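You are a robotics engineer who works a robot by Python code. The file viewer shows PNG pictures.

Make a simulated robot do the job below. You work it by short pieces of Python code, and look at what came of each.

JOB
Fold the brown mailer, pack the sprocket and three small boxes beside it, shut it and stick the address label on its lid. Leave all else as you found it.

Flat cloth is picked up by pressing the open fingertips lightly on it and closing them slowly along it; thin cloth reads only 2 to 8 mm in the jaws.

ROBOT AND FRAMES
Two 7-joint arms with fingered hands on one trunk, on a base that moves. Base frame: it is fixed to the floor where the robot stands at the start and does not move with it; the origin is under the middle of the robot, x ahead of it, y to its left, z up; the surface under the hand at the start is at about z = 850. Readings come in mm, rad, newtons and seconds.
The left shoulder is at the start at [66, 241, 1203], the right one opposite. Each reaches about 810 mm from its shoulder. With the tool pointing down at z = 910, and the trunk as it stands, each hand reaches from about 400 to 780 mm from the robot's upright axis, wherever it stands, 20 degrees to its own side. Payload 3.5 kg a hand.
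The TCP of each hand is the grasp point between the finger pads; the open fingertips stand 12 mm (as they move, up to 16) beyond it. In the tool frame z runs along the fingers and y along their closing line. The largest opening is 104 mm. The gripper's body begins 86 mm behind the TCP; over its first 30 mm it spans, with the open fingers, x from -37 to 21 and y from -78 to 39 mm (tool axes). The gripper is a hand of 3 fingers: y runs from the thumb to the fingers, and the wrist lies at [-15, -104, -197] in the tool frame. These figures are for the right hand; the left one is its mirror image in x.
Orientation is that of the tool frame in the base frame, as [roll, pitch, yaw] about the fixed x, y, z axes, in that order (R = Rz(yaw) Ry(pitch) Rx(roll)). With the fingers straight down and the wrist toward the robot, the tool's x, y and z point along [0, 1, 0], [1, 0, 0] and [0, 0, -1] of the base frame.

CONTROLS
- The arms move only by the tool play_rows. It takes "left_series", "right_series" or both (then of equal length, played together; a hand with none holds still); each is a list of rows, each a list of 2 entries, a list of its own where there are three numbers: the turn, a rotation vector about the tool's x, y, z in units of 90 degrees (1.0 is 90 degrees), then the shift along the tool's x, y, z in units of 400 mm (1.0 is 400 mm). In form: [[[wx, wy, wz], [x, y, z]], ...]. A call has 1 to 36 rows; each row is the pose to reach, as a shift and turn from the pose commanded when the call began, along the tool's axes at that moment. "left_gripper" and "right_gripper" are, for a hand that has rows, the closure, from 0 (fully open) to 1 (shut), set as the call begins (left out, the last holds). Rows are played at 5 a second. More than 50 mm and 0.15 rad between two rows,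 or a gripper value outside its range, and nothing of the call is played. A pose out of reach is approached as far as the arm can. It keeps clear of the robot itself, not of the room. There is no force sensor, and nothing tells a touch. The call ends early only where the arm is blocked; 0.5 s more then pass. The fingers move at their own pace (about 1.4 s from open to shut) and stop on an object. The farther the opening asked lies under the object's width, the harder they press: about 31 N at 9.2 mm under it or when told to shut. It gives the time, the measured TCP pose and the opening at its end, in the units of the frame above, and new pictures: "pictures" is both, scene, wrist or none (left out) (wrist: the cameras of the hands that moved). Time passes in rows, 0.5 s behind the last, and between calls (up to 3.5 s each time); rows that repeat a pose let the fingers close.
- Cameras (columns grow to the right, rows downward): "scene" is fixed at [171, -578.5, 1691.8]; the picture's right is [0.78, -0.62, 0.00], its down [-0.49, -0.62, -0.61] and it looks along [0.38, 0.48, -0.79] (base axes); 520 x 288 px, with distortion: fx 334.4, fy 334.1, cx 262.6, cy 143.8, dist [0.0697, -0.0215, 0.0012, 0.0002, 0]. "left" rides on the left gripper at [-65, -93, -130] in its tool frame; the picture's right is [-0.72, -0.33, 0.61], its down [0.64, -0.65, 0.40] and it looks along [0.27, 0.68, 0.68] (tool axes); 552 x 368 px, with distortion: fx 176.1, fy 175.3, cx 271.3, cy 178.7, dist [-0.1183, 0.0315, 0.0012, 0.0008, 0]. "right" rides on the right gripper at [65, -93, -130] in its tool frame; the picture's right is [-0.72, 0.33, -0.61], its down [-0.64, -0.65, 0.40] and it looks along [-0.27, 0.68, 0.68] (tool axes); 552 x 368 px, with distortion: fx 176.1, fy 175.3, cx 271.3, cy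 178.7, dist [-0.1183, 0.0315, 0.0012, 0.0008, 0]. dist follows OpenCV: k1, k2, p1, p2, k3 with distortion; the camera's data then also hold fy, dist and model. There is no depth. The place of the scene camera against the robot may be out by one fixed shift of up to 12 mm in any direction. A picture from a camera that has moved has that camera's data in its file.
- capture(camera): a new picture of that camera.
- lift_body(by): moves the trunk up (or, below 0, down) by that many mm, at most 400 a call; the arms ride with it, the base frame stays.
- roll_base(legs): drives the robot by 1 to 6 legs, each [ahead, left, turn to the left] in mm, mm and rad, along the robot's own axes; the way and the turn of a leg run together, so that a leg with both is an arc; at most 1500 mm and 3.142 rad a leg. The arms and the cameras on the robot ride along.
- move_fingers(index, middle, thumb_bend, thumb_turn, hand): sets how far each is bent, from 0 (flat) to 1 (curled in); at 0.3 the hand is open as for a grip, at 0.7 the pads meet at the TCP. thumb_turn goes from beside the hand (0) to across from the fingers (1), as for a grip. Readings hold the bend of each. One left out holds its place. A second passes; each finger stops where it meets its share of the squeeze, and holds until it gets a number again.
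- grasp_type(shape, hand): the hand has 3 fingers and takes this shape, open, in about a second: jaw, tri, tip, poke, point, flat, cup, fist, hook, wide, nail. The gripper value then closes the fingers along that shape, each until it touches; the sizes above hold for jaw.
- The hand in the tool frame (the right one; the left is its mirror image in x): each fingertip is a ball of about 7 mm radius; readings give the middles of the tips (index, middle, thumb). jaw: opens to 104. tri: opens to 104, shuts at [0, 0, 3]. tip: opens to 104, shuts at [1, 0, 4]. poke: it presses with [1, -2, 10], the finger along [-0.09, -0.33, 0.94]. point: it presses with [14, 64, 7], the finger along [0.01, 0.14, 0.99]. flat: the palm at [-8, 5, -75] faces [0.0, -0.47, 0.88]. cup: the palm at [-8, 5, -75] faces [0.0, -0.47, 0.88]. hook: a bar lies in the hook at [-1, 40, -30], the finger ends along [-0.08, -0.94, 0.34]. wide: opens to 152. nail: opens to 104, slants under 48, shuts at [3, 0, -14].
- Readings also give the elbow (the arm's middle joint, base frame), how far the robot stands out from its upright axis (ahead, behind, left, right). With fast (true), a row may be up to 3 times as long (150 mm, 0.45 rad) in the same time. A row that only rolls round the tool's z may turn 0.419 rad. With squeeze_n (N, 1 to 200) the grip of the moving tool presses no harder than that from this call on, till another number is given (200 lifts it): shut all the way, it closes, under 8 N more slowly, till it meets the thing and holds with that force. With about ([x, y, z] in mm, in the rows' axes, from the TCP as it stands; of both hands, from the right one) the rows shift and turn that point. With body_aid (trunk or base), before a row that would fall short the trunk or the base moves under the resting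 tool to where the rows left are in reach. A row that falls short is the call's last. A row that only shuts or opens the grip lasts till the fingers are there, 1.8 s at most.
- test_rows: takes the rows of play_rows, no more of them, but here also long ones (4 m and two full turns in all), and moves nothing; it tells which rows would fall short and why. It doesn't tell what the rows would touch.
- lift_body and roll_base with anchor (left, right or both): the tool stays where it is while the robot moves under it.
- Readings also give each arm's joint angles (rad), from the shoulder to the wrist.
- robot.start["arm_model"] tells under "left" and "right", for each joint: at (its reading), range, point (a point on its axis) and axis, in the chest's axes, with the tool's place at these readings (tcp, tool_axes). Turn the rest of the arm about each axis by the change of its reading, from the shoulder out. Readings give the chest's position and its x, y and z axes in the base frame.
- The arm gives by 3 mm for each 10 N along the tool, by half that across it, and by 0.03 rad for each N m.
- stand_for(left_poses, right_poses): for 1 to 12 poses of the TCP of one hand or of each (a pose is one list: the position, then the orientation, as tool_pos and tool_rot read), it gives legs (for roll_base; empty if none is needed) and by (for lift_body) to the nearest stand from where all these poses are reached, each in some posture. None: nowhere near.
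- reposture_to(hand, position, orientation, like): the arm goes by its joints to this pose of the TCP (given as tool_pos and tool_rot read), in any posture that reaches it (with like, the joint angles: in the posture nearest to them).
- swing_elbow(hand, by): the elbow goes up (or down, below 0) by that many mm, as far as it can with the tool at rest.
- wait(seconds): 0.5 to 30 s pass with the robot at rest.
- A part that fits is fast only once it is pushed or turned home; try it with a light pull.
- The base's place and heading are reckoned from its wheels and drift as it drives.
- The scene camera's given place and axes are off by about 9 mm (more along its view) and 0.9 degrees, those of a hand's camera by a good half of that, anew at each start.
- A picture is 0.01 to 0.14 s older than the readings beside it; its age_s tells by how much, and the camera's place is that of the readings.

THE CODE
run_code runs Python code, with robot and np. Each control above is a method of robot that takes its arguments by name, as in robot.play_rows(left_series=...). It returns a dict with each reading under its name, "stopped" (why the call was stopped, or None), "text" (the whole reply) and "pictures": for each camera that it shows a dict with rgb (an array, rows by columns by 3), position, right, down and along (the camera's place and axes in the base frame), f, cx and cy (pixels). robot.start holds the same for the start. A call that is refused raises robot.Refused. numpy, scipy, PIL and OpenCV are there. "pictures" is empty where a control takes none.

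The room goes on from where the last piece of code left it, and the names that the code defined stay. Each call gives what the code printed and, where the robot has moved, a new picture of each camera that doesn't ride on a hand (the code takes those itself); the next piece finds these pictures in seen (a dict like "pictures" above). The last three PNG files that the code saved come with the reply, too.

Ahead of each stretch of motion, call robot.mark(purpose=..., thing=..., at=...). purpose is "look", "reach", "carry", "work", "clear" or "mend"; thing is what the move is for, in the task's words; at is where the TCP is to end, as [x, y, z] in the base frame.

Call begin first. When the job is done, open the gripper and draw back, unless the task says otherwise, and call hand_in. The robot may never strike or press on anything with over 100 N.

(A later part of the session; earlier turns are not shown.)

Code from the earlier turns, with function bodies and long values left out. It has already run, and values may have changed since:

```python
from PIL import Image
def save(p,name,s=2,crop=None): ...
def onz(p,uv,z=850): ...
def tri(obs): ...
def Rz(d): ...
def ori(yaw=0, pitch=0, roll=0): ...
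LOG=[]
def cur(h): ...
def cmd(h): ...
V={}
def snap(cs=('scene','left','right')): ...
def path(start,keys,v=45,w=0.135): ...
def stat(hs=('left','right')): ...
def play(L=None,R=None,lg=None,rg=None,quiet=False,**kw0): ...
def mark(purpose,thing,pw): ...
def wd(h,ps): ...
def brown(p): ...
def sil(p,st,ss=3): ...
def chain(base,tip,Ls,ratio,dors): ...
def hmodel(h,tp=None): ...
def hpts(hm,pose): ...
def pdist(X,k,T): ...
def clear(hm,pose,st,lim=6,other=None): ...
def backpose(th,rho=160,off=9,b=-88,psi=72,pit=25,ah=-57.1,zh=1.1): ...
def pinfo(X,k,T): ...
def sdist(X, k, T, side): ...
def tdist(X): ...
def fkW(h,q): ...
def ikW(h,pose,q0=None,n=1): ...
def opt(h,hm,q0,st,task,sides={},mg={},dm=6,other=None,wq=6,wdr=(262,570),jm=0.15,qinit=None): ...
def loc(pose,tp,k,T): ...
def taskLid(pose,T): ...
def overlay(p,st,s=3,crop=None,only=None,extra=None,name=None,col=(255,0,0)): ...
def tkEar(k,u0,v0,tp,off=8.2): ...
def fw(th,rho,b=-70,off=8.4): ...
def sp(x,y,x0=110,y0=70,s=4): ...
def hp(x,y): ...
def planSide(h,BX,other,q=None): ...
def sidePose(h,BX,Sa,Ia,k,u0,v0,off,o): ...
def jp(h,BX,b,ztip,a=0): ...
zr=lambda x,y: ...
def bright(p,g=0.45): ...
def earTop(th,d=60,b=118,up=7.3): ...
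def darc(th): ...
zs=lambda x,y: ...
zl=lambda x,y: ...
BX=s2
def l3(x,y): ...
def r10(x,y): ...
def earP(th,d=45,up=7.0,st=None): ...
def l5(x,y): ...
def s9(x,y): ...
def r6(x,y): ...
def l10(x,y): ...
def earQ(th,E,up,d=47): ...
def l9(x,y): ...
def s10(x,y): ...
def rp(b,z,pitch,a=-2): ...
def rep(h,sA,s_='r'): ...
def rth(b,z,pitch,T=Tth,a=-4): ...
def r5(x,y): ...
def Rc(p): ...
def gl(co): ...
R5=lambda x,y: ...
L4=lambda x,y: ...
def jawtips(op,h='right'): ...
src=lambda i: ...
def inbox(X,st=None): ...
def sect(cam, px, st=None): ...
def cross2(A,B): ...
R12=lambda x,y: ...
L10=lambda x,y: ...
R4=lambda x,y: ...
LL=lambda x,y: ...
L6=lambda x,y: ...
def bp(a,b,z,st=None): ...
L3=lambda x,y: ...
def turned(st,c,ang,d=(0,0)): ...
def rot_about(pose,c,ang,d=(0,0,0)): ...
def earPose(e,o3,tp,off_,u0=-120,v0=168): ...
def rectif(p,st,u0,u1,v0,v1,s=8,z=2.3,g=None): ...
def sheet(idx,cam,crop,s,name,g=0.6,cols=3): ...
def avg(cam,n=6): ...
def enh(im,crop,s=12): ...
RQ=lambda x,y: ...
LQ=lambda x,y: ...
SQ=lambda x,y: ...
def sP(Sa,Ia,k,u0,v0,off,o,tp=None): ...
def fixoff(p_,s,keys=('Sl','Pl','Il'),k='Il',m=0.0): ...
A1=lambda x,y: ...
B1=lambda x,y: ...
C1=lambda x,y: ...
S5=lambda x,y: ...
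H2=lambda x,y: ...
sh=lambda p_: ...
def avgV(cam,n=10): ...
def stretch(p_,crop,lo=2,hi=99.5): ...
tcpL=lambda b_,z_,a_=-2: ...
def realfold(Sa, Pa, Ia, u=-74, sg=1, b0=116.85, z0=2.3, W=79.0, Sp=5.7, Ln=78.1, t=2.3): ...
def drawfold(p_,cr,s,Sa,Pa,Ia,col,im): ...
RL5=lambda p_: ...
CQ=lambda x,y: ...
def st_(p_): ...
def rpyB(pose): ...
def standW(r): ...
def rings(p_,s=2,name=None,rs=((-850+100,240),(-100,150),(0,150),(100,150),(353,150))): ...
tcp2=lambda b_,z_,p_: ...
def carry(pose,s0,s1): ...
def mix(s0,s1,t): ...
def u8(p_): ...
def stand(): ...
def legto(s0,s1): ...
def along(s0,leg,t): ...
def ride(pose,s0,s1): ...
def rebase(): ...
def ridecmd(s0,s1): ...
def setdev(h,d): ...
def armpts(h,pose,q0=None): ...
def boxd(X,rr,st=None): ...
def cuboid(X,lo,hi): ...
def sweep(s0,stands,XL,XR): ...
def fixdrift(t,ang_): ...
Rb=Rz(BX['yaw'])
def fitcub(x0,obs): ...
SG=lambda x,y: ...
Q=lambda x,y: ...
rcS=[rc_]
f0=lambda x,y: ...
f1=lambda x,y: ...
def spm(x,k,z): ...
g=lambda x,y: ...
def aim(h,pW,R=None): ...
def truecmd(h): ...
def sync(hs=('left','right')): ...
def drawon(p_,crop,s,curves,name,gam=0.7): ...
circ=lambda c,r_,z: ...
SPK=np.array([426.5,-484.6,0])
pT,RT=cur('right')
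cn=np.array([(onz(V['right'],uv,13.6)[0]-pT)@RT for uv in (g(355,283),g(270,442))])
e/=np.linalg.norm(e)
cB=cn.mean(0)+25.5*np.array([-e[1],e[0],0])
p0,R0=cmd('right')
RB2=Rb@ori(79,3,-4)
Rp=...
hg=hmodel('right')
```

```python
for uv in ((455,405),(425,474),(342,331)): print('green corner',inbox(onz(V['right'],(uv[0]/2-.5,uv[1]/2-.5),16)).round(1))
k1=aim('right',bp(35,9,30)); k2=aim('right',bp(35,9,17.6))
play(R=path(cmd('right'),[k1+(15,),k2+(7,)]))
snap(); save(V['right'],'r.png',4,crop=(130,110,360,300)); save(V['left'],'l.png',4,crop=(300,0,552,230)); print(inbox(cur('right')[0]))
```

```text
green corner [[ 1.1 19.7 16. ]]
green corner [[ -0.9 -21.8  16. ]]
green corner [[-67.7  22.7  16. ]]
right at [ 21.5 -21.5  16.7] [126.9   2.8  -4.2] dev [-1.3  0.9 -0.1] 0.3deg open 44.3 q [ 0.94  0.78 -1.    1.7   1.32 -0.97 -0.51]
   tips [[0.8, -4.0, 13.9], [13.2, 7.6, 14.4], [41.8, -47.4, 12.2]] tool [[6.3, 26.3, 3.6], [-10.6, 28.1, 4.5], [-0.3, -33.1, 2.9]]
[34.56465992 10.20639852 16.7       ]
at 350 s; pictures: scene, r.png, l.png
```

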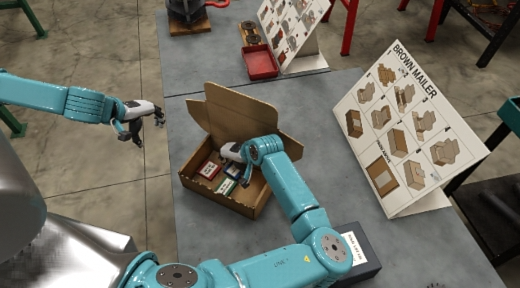

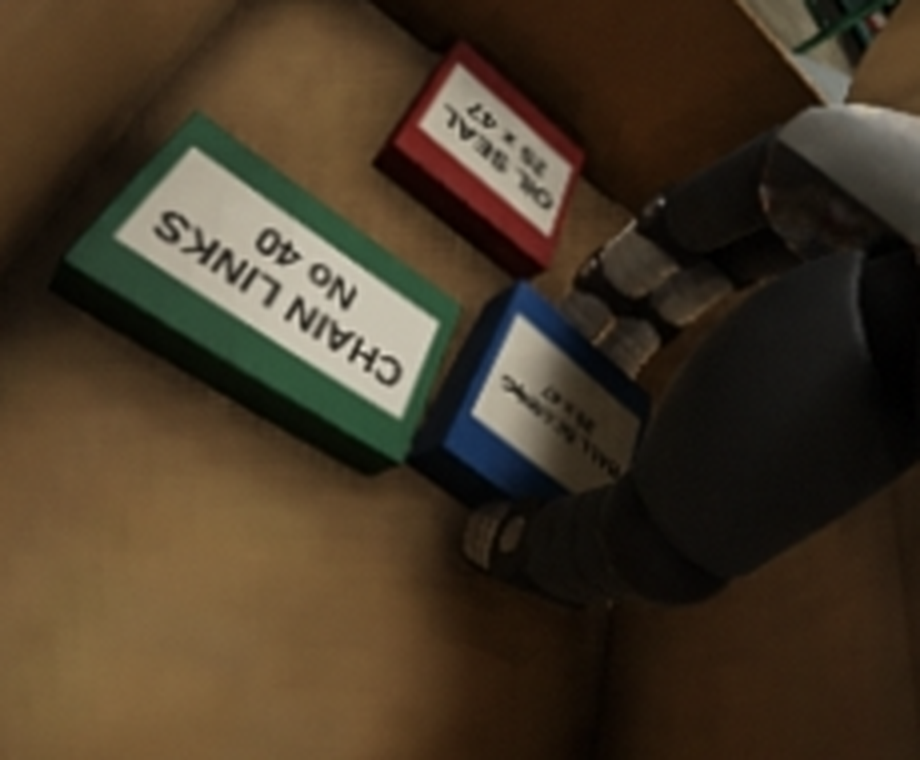

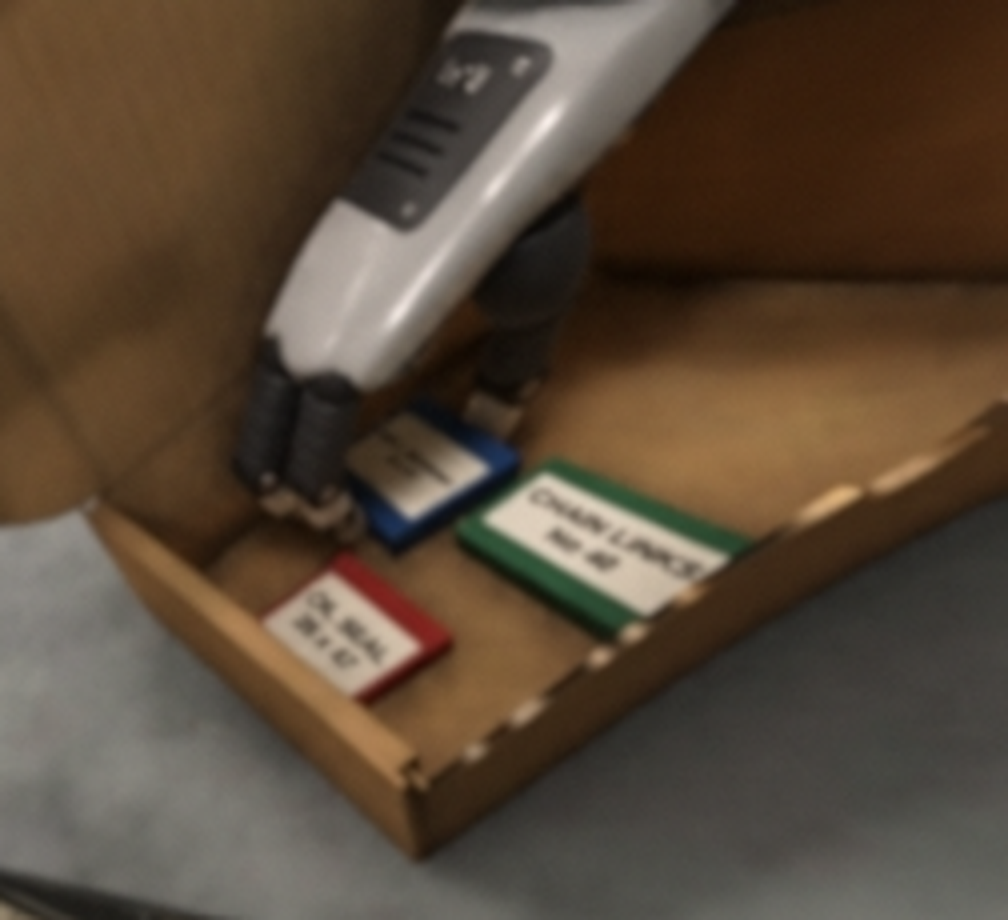

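```python
mark('clear','small box (blue)',bp(20,8,120))
play(R=[cmd('right')]*2,rg=0.46)
p0,R0=cmd('right')
play(R=path((p0,R0),[(p0+bp(-2,0,18)-bp(0,0,0),R0,9),(bp(26,9,70),R0,25),(bp(18,6,112),R0,35)]),quiet=True)
RS=ori(46,1.5,0); pS=SPK+[0,0,17]+Rz(46)@[1.0,1.5,0]
Rp=path(cmd('right'),[(bp(0,-50,132),Rb@ori(70,2,-2),40),(bp(-12,-190,135),Rb@ori(48),46),(np.array([320,-390,125.]),Rb@ori(8),46),(pS+[-10,6,55],RS,42)])
hg=hmodel('right',jawtips(56))
print(len(Rp),[ (min([v for k,v in clear(hg,r,BX,lim=60).items() if 'table' not in k and 'base' not in k],default=99), round((cuboid(hpts(hg,r),(160,-395,0),(325,-254,68))-hg[2]).min())) for r in Rp])
mark('reach','sprocket',pS)
play(R=Rp,rg=0.47)
snap(); pr=avgV('right',3); rcS.append(pr)
drawon(pr,(170,130,340,300),6,[(circ(SPK,40,5.5),'yellow'),(circ(SPK,21.5,13.8),'yellow')],'r.png'); save(V['left'],'l.png',4,crop=(300,0,552,230)); save(V['scene'],'s.png',6,crop=(150,100,330,240))
```

```text
right at [ 21.3 -21.6  16.6] [126.9   2.8  -4.2] dev [-1.6  0.8 -0.2] 0.3deg open 57.9 q [ 0.94  0.78 -1.    1.7   1.32 -0.97 -0.51]
   tips [[-3.3, 1.4, 14.3], [10.1, 12.5, 15.0], [46.1, -54.5, 12.8]] tool [[6.0, 33.0, 3.5], [-11.4, 33.8, 4.1], [0.2, -41.3, 1.8]]
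16 [(31, 191), (36, 169), (34, 139), (32, 110), (31, 84), (30, 64), (40, 55), (99, 53), (99, 50), (99, 49), (99, 47), (99, 46), (99, 46), (99, 59), (99, 85), (99, 116)]
right at [ 415.1 -476.5   73.5] [46.1  1.8  0.2] dev [-1.   0.3  1.5] 0.3deg open 55.5 q [ 1.22  1.86 -1.62  1.28  2.36 -0.55 -0.75]
   tips [[435.5, -446.8, 70.4], [447.6, -458.9, 70.0], [390.2, -501.7, 69.4]] tool [[5.9, 35.4, 4.2], [-11.2, 35.1, 4.5], [0.5, -35.6, 3.0]]
at 357 s; pictures: scene, r.png, l.png, s.png
```

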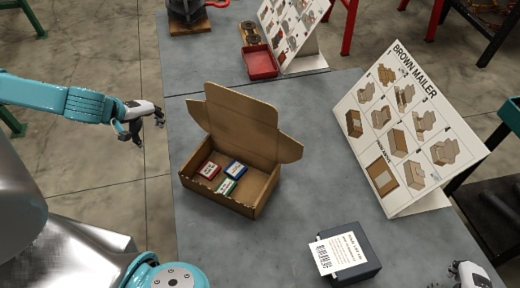

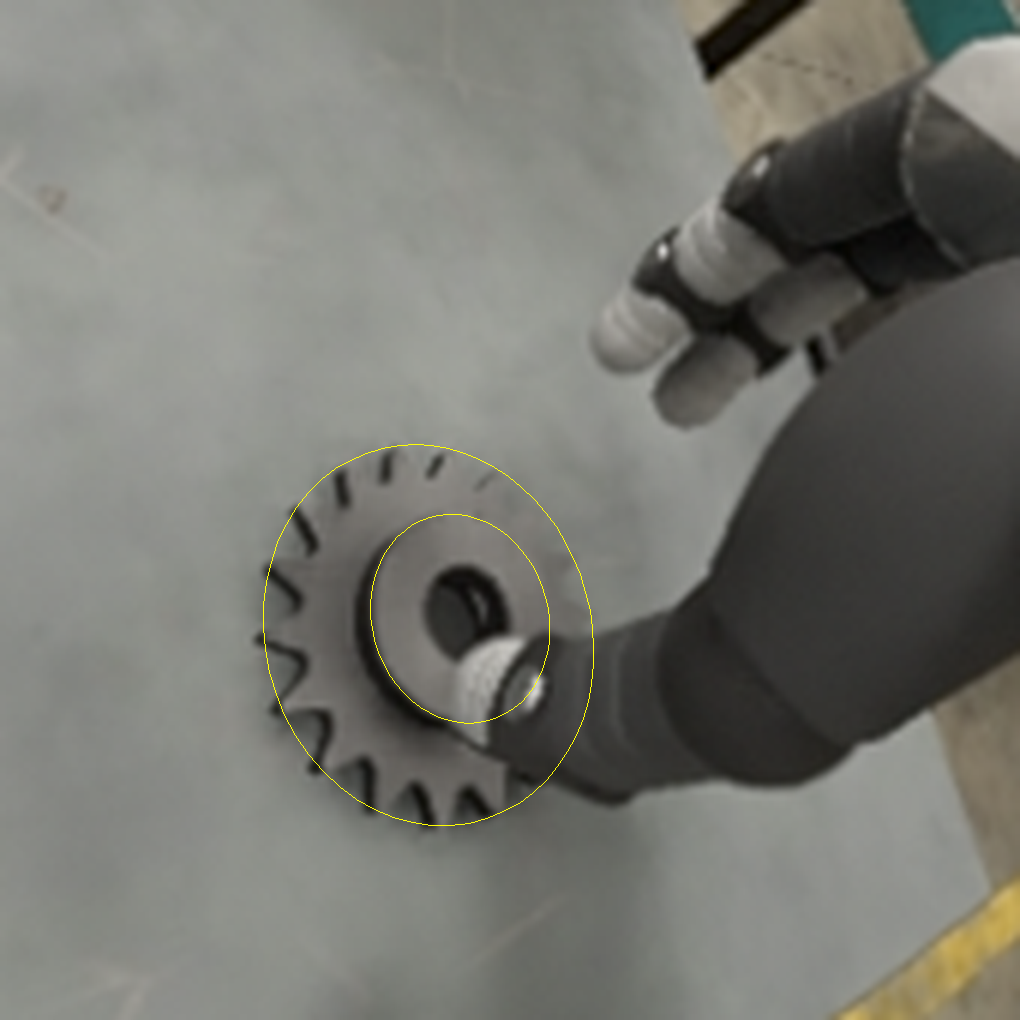

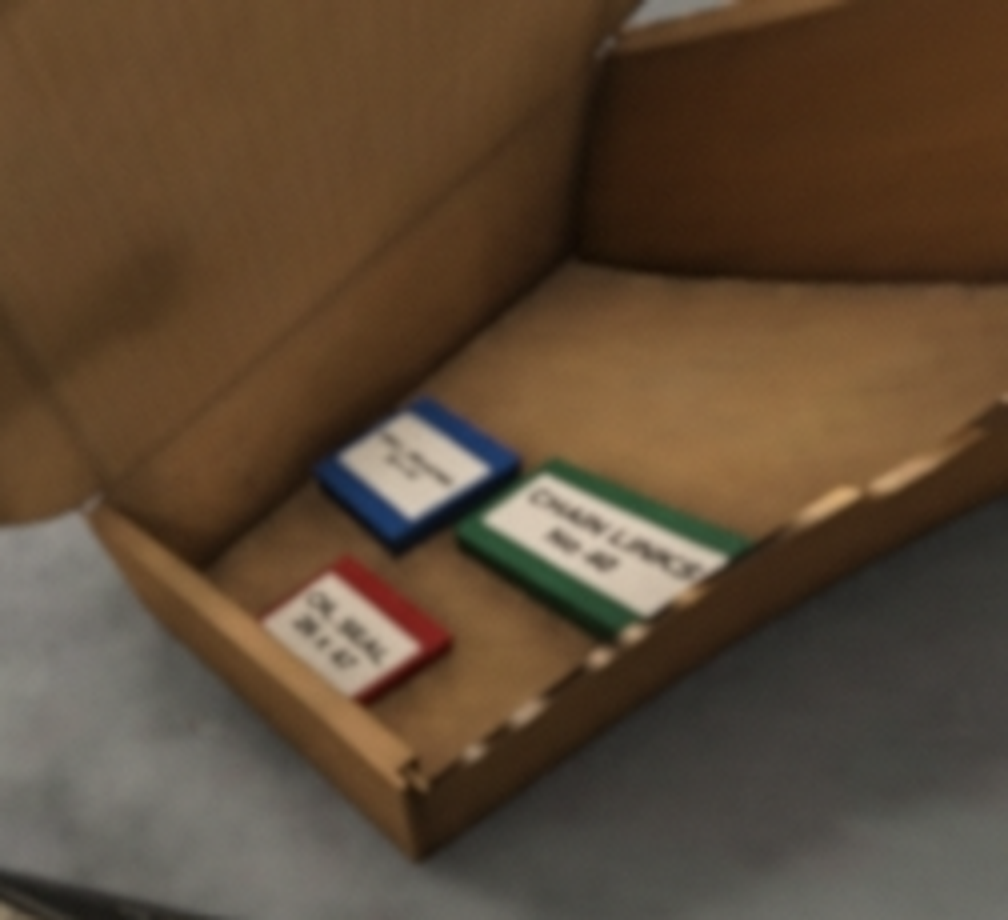

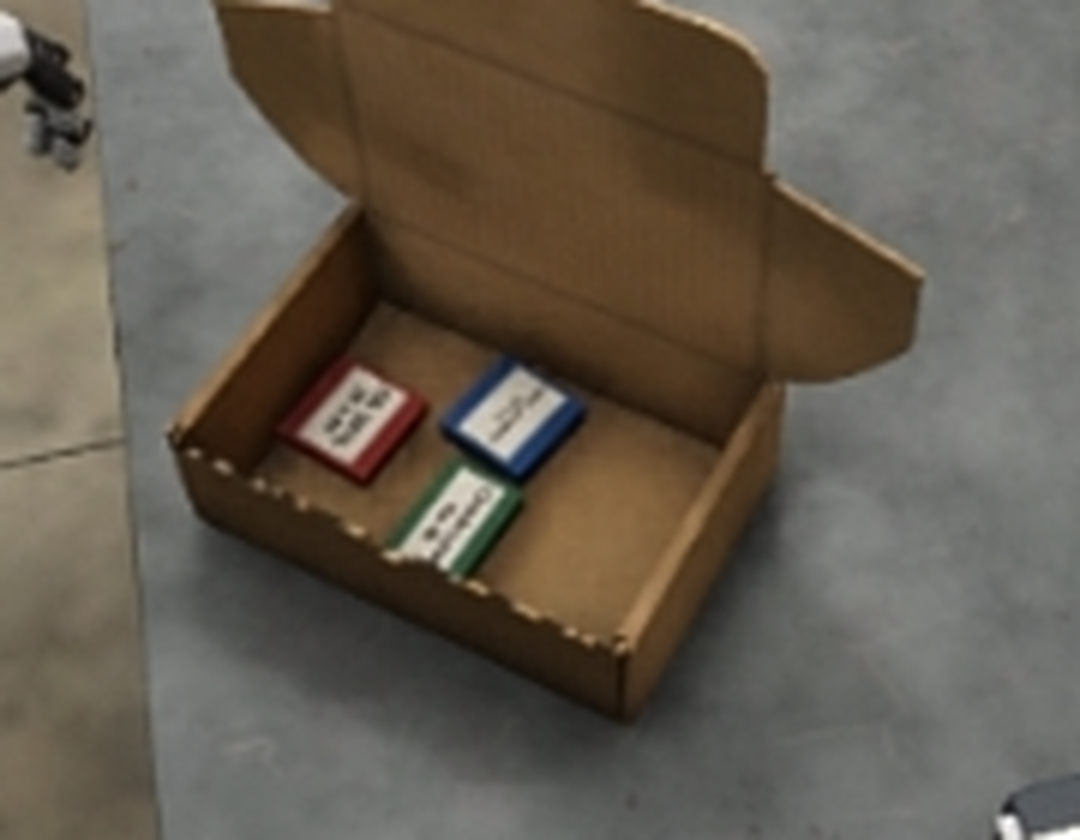

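```python
SPK=np.array([427.3,-484.6,0]); pS=SPK+[0,0,17.2]+Rz(46)@[0.5,1.5,0]
sync(['right']); stat(['right'])
k1=aim('right',pS+[0,0,16]); k2=aim('right',pS)
play(R=path(cmd('right'),[k1+(21,),k2+(8,)])); print(pS)
snap(['right']); save(V['right'],'r.png',5,crop=(190,130,360,300))
```

```text
right at [ 415.1 -476.5   73.5] [46.1  1.8  0.2] dev [-0.9  0.2  1.2] 0.3deg open 55.5 q [ 1.22  1.86 -1.62  1.28  2.36 -0.55 -0.75]
   tips [[435.5, -446.8, 70.4], [447.6, -458.9, 70.0], [390.2, -501.7, 69.4]] tool [[5.9, 35.4, 4.2], [-11.2, 35.1, 4.5], [0.5, -35.6, 3.0]]
right at [ 426.3 -483.4   18.7] [46.   1.6  0. ] dev [-1.2 -0.   2.7] 0.1deg open 55.5 q [ 1.36  1.73 -1.91  1.11  2.65 -0.5  -1.03]
   tips [[446.7, -453.8, 15.5], [458.8, -465.9, 15.2], [401.3, -508.6, 14.7]] tool [[5.9, 35.4, 4.2], [-11.2, 35.1, 4.5], [0.5, -35.6, 3.0]]
[ 426.56831948 -483.19834254   17.2       ]
at 359 s; pictures: scene, r.png
```

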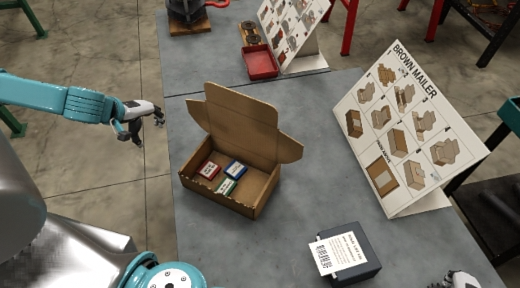

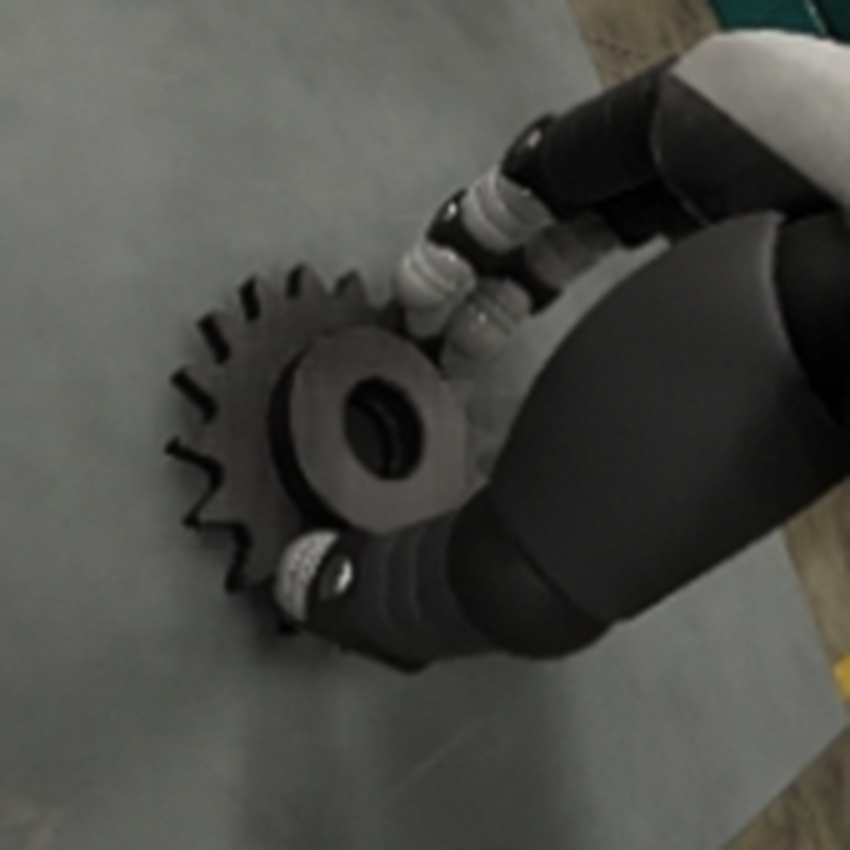

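```python
p0,R0=cmd('right'); play(R=[(p0-[0,0,2.8],R0)])
```

```text
right at [ 426.7 -483.7   18.4] [45.8  1.4  0.1] dev [-0.8 -0.3  5.2] 0.3deg open 56.2 q [ 1.36  1.72 -1.92  1.09  2.66 -0.51 -1.03]
   tips [[447.2, -454.1, 15.0], [459.0, -466.3, 15.9], [401.6, -508.8, 14.6]] tool [[5.9, 35.4, 4.2], [-11.0, 34.9, 3.3], [0.5, -35.6, 3.0]]
at 359 s; pictures: scene
```

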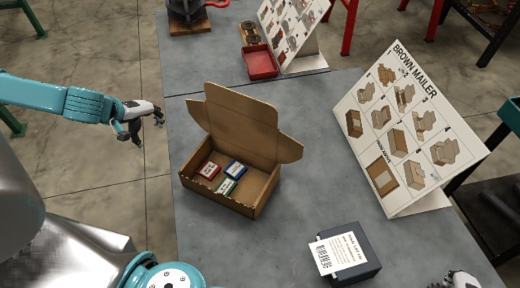

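```python
play(R=[cmd('right')]*3,rg=0.74,squeeze_n=18)
snap(['right']); save(V['right'],'r.png',5,crop=(190,130,360,300))
```

```text
right at [ 427.9 -483.2   17.1] [46.   1.2  0.2] dev [0.4 0.2 3.9] 0.4deg open 34.9 q [ 1.36  1.72 -1.91  1.09  2.66 -0.51 -1.03]
   tips [[439.5, -462.6, 13.8], [451.0, -475.5, 14.3], [406.7, -504.7, 13.5]] tool [[5.9, 22.8, 3.8], [-11.3, 21.5, 3.2], [0.3, -30.3, 3.0]]
at 361 s; pictures: scene, r.png
```

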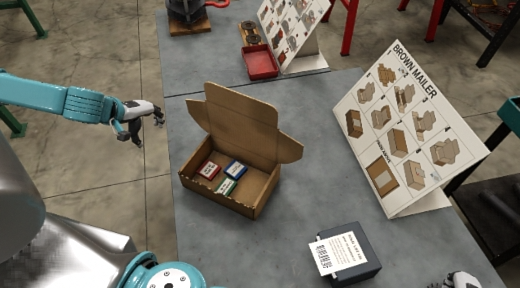

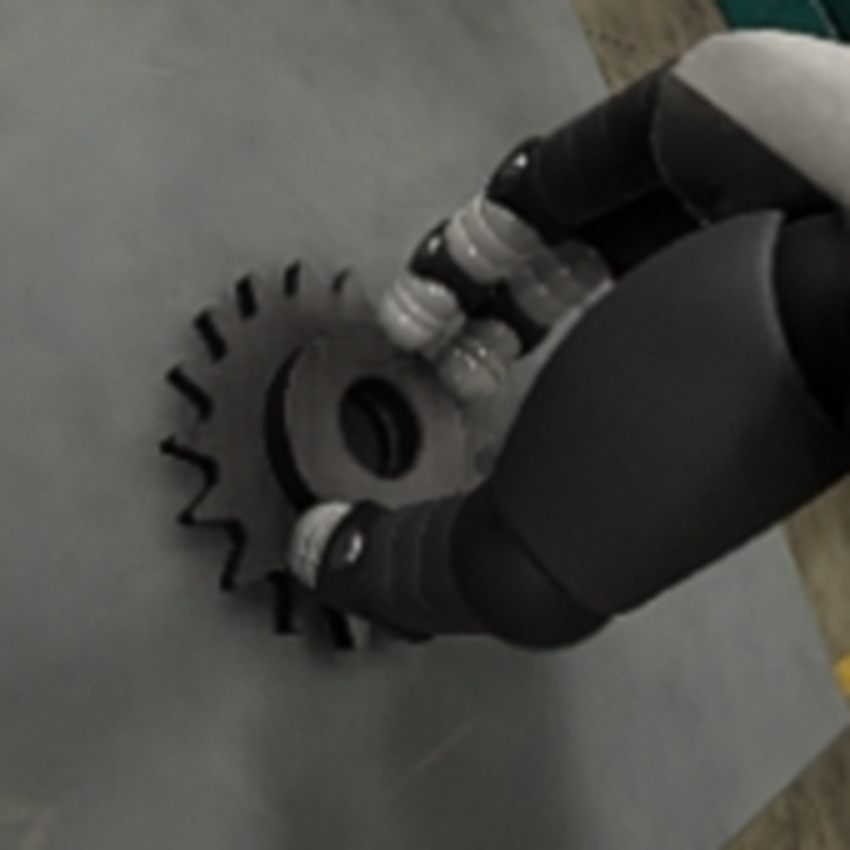

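```python
mark('carry','sprocket',bp(0,-63,20))
p0,R0=cmd('right'); play(R=path((p0,R0),[(p0+[0,0,8],R0,4),(p0+[0,0,24],R0,8)]))
snap(['right']); save(V['right'],'r.png',5,crop=(190,130,360,300))
```

```text
right at [ 428.  -483.2   36.7] [46.1  1.7  0. ] dev [ 0.6  0.2 -0.5] 0.2deg open 34.5 q [ 1.32  1.77 -1.81  1.15  2.54 -0.52 -0.93]
   tips [[439.0, -463.4, 33.6], [451.1, -475.5, 34.1], [406.9, -504.8, 32.8]] tool [[5.8, 21.8, 3.7], [-11.3, 21.5, 3.2], [0.3, -30.3, 3.0]]
at 362 s; pictures: scene, r.png
```

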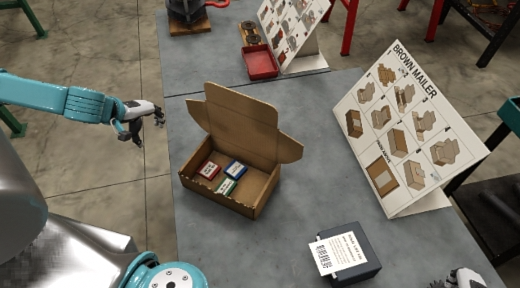

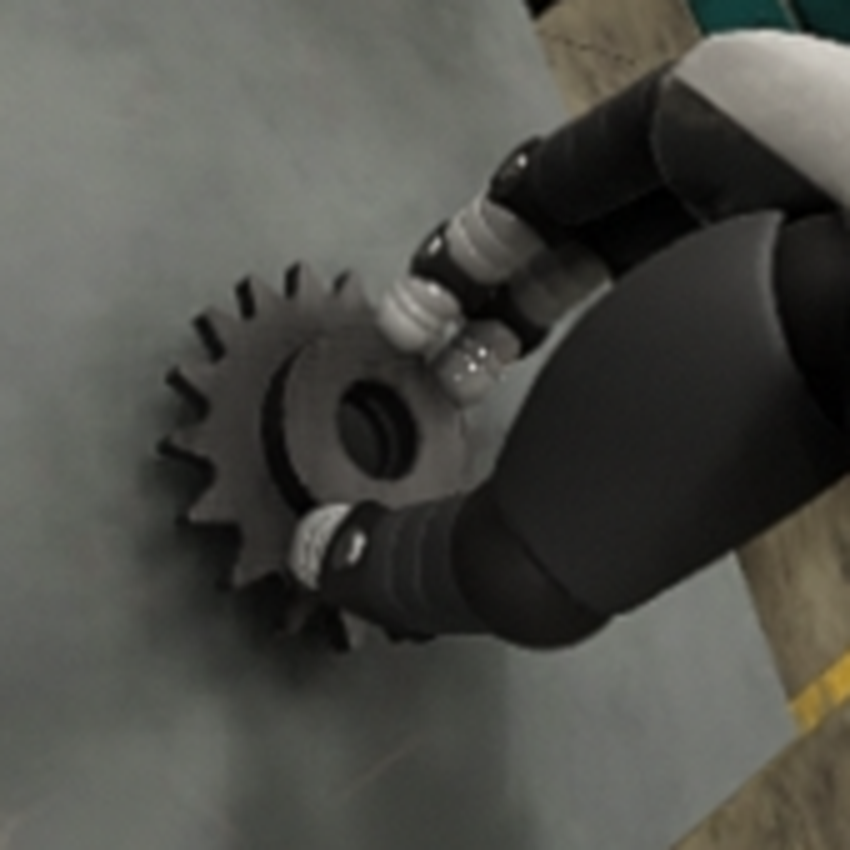

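```python
pT,RT=cur('right'); cS=(onz(V['right'],(190+377/5-.5,130+430/5-.5),pT[2]-3.8)[0]-pT)@RT; print(cS.round(1))
RS2=Rb@ori(0,1.3,0); tS=bp(2,-63.5,0)-RS2@[cS[0],cS[1],0]; tS[2]=0; print(inbox(tS))
p0,R0=cmd('right')
Rp=path((p0,R0),[(p0+[-2,2,18],R0,18),(p0+[-14,14,62],R0,26),(np.array([365,-430,126.]),RS2,34),(bp(0,-160,128),RS2,40),(tS+Rb@[0,-14,126],RS2,30),(tS+[0,0,112],RS2,18),(tS+[0,0,92],RS2,20)])
hg=hmodel('right')
print(len(Rp),[ (min([v for k,v in clear(hg,r,BX,lim=60).items() if 'table' not in k and 'base' not in k],default=99), round(cuboid(r[0][None]+[0,0,-17],(120,-435,0),(365,-214,68))[0])) for r in Rp], wd('right',Rp))
play(R=Rp)
snap(); save(V['right'],'r.png',2); save(V['left'],'l.png',4,crop=(300,0,552,230)); print(inbox(cur('right')[0]))
```

```text
[ 0.5 -0.8  3.8]
[  2.79950103 -63.95932816   0.        ]
22 [(99, 78), (99, 76), (99, 68), (99, 61), (99, 40), (99, 41), (99, 41), (99, 41), (99, 42), (99, 42), (99, 42), (99, 42), (99, 42), (51, 43), (27, 50), (16, 68), (15, 85), (14, 106), (13, 129), (13, 133), (13, 138), (14, 136)] [515, 511, 500, 490, 463, 436, 408, 382, 358, 336, 316, 299, 286, 277, 273, 273, 275, 279, 286, 288, 291, 295]
right at [ 57.1 -93.8  90.2] [48.   1.1  0.1] dev [ 1.6  0.9 -1.8] 0.2deg open 27.5 q [ 0.89  0.85 -0.91  2.27  0.52 -1.7   1.24]
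   tips [[65.7, -74.8, 86.7], [79.0, -84.9, 86.9], [42.5, -108.7, 87.1]] tool [[6.3, 19.8, 3.9], [-10.4, 21.2, 3.7], [0.8, -20.9, 2.7]]
[  4.60017104 -64.55769317  90.2       ]
at 367 s; pictures: scene, r.png, l.png
```

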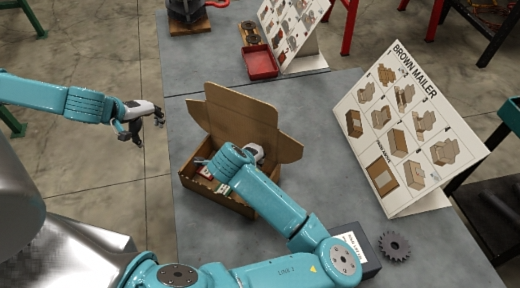

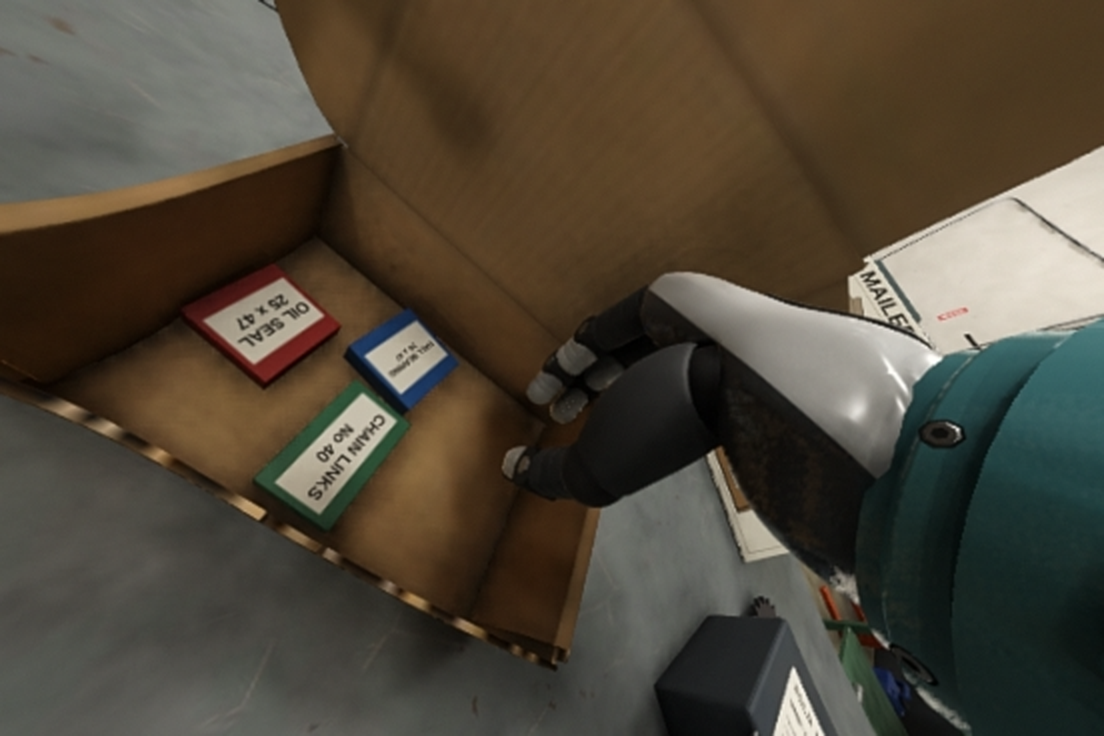

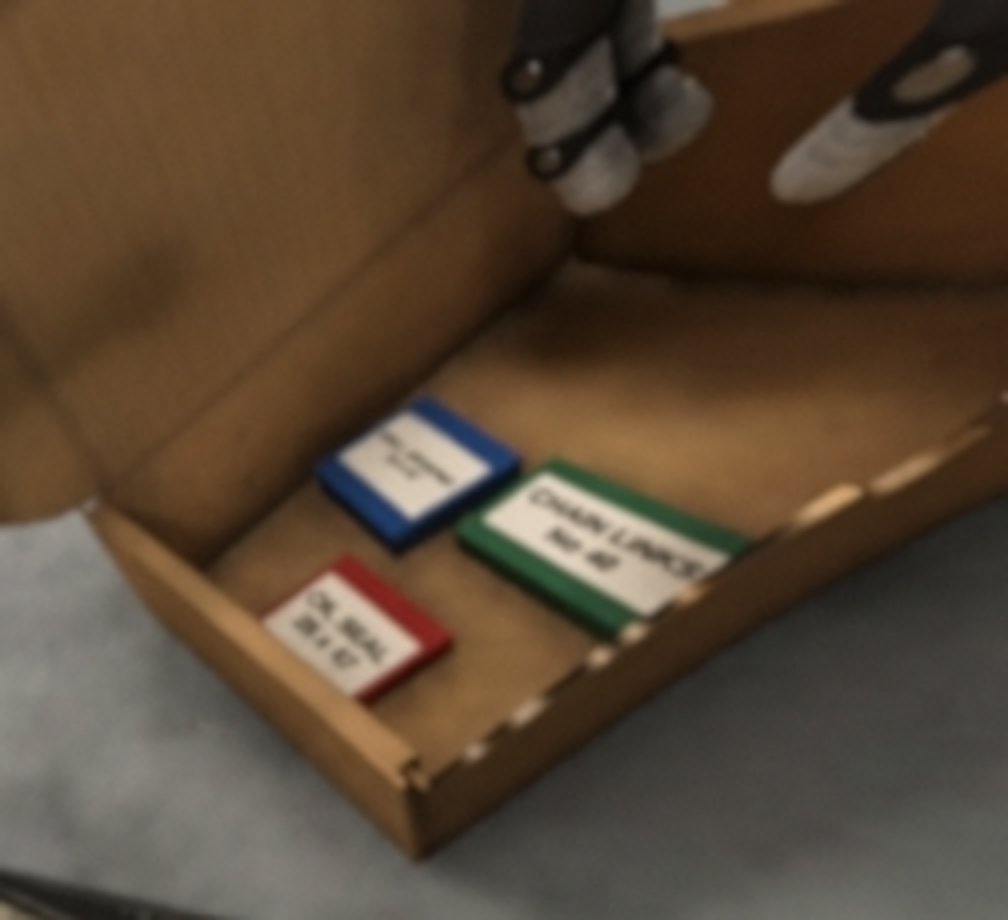

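```python
ps=avgV('scene',8); pr=avgV('right',4)
drawon(ps,(300,195,440,288),10,[],'s.png',gam=0.8); drawon(pr,(320,250,440,368),8,[],'r.png')
print(onz(ps,(394,245),5))
old=[l for l in LOG if len(l)>3][-3][3]['scene']
d_=np.abs(np.asarray(ps['rgb'],float)-old['rgb']).mean(2); Image.fromarray(np.clip(d_*4,0,255).astype(np.uint8)).resize((1560,864),Image.NEAREST).save('d.png')
```

```text
[[ 378.31750581 -340.76785345    5.        ]]
at 367 s; pictures: s.png, r.png, d.png
```

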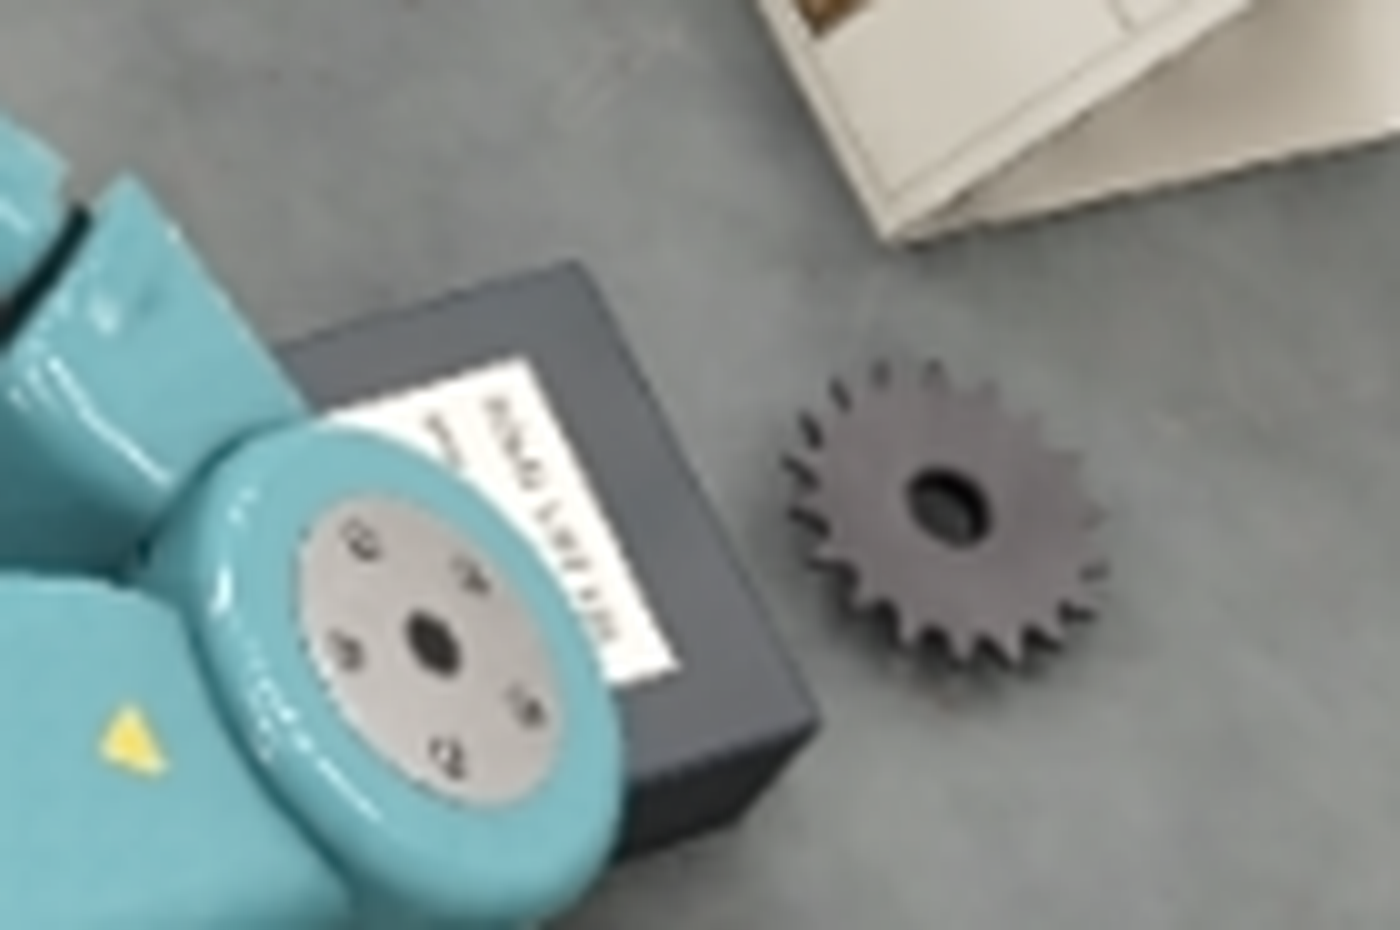

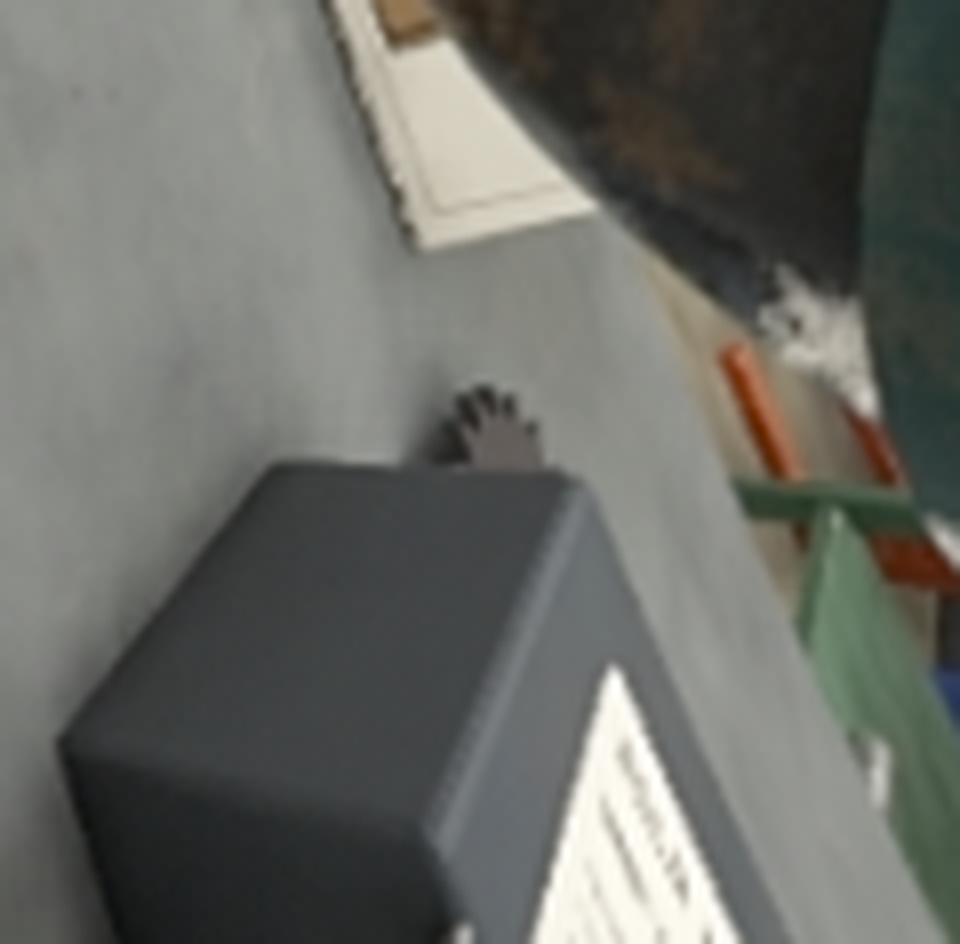

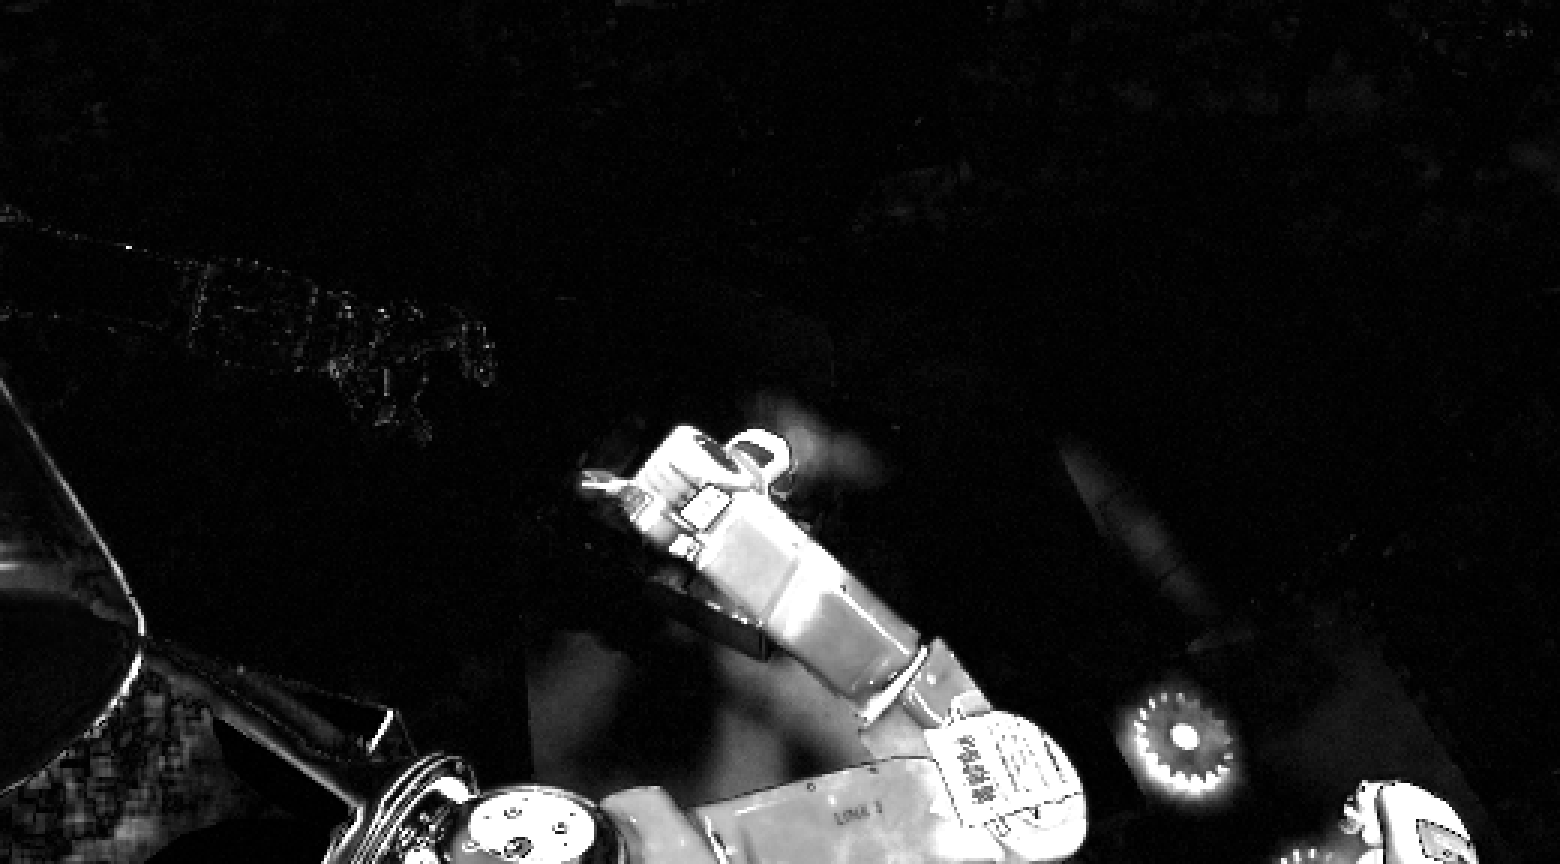

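```python
print('hole',onz(ps,(300+948/10-.5,195+508/10-.5),13.8).round(1),'card corner',onz(ps,(300+89-.5,195+24.3-.5),0).round(1))
print('disp top corners',onz(ps,[(300+57.8-.5,195+26-.5),(300+82-.5,195+72-.5)],65).round(1), 'bottom',onz(ps,(300+73.5-.5,195+82.5-.5),0).round(1))
for n,uv,z in (('disp topfar',(320+572/8-.5,250+475/8-.5),65),('disp botfar',(320+272/8-.5,250+465/8-.5),0),('card',(320+420/8-.5,250+250/8-.5),0)): print(n,onz(pr,uv,z).round(1))
print(tri([(ps,(300+57.8-.5,195+26-.5)),(pr,(320+572/8-.5,250+475/8-.5))]))
print(tri([(ps,(300+89-.5,195+24.3-.5)),(pr,(320+420/8-.5,250+250/8-.5))]))
hg=hmodel('right',jawtips(86))
for a_ in (-8,-4,0,4):
    print(a_,[{k:v for k,v in clear(hg,(bp(a_,-63,z),Rb@ori(0)),BX,lim=10).items() if 'base' not in k and 'table' not in k} for z in (90,50,16)])
```

```text
hole [[ 374.4 -344.1   13.8]] card corner [[ 401.3 -269.6    0. ]]
disp top corners [[ 289.8 -279.9   65. ]
 [ 296.9 -397.1   65. ]] bottom [[ 292.8 -400.5    0. ]]
disp topfar [[ 301.9 -290.8   65. ]]
disp botfar [[ 288.2 -286.1    0. ]]
card [[ 406.3 -275.9    0. ]]
(array([ 286.49770267, -283.0219221 ,   71.96599601]), [0.5783681220902556, 0.5783681220903734])
(array([ 398.12396441, -272.21314601,    4.6158029 ]), [1.060307003691097, 1.060307003691089])
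-8 [{}, {}, {'thb-F': 10, 'thbTip-F': 10}]
-4 [{'mid-L': 6}, {'mid-B': 7, 'mid-L': 7}, {'mid-B': 7}]
0 [{'mid-L': 2}, {'mid-B': 3, 'mid-L': 3}, {'mid-B': 3}]
4 [{'idx-L': 7, 'mid-L': -2}, {'idx-B': 8, 'mid-B': -1, 'idx-L': 9, 'mid-L': -1}, {'idx-B': 9, 'mid-B': -1}]
at 367 s; pictures: none, as the robot has not moved
```

```python
SPK=np.array([374.4,-344.1,0]); RS=ori(76,1.2,0); pS=SPK+[0,0,13]+Rz(76)@[1.0,1.5,0]
sync(['right']); p0,R0=cmd('right')
Rp=path((p0,R0),[(bp(-16,-72,118),R0,40),(bp(-18,-170,130),Rb@ori(10),45),(np.array([300,-315,128.]),RS,46),(pS+[-6,0,72],RS,36)])
hg=hmodel('right',jawtips(96))
def cardd(X): # distance to the leaning card's front face / its side
    n=np.array([-np.cos(np.radians(25)),0,np.sin(np.radians(25))]); d=(X-[398,0,0])@n; return np.hypot(np.maximum(d,0),np.maximum(-268-X[:,1],0))
for r in Rp+[(pS,RS)]:
    X=hpts(hg,r); print(r[0].round(),min([v for k,v in clear(hg,r,BX,lim=60).items() if 'table' not in k and 'base' not in k],default=99), round((cuboid(X,(160,-402,0),(302,-275,72))-hg[2]).min()), round((cardd(X)-hg[2]).min()), wd('right',[r]))
```

```text
[  49. -114.  118.] 17 188 317 [273]
[  73. -136.  122.] 17 154 299 [265]
[  96. -159.  126.] 17 122 281 [264]
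[ 120. -181.  130.] 17 92 263 [268]
[ 156. -208.  130.] 29 57 233 [285]
[ 192. -235.  129.] 57 46 202 [310]
[ 228. -261.  129.] 99 46 172 [342]
[ 264. -288.  128.] 99 45 143 [378]
[ 300. -315.  128.] 99 44 113 [417]
[ 322. -324.  114.] 99 31 87 [440]
[ 345. -334.   99.] 99 30 62 [464]
[ 367. -343.   85.] 99 45 40 [488]
[ 373. -343.   13.] 99 44 10 [510]
at 367 s; pictures: scene
```

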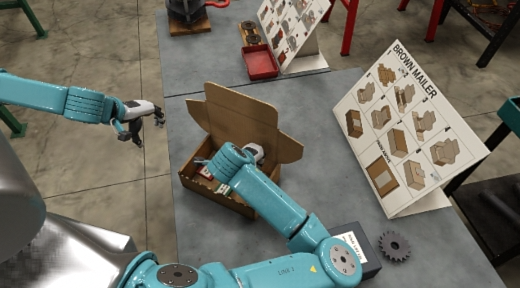

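```python
RS=ori(84,1.2,0); pS=SPK+[0,0,13]+Rz(84)@[1.0,1.5,0]
Rp=path((p0,R0),[(bp(-16,-72,118),R0,40),(bp(-18,-170,130),Rb@ori(10),45),(np.array([305,-318,128.]),RS,46),(pS+[-4,0,66],RS,34)])
mark('mend','sprocket',pS)
play(R=Rp,rg=0.07)
snap(); pr=avgV('right',3)
drawon(pr,(150,120,340,310),6,[(circ(SPK,40,13.8),'yellow'),(circ(SPK,9,13.8),'yellow')],'r.png')
```

```text
right at [ 371.5 -340.    78.5] [83.9  1.3  0.2] dev [ 2.4  2.9 -0.5] 0.2deg open 95.0 q [ 0.89  1.62 -1.12  1.22  2.37 -0.87 -1.16]
   tips [[370.7, -286.0, 75.7], [388.7, -286.5, 75.4], [365.1, -395.8, 74.3]] tool [[6.5, 53.5, 4.0], [-11.5, 55.0, 4.3], [0.4, -56.2, 2.9]]
at 370 s; pictures: scene, r.png
```

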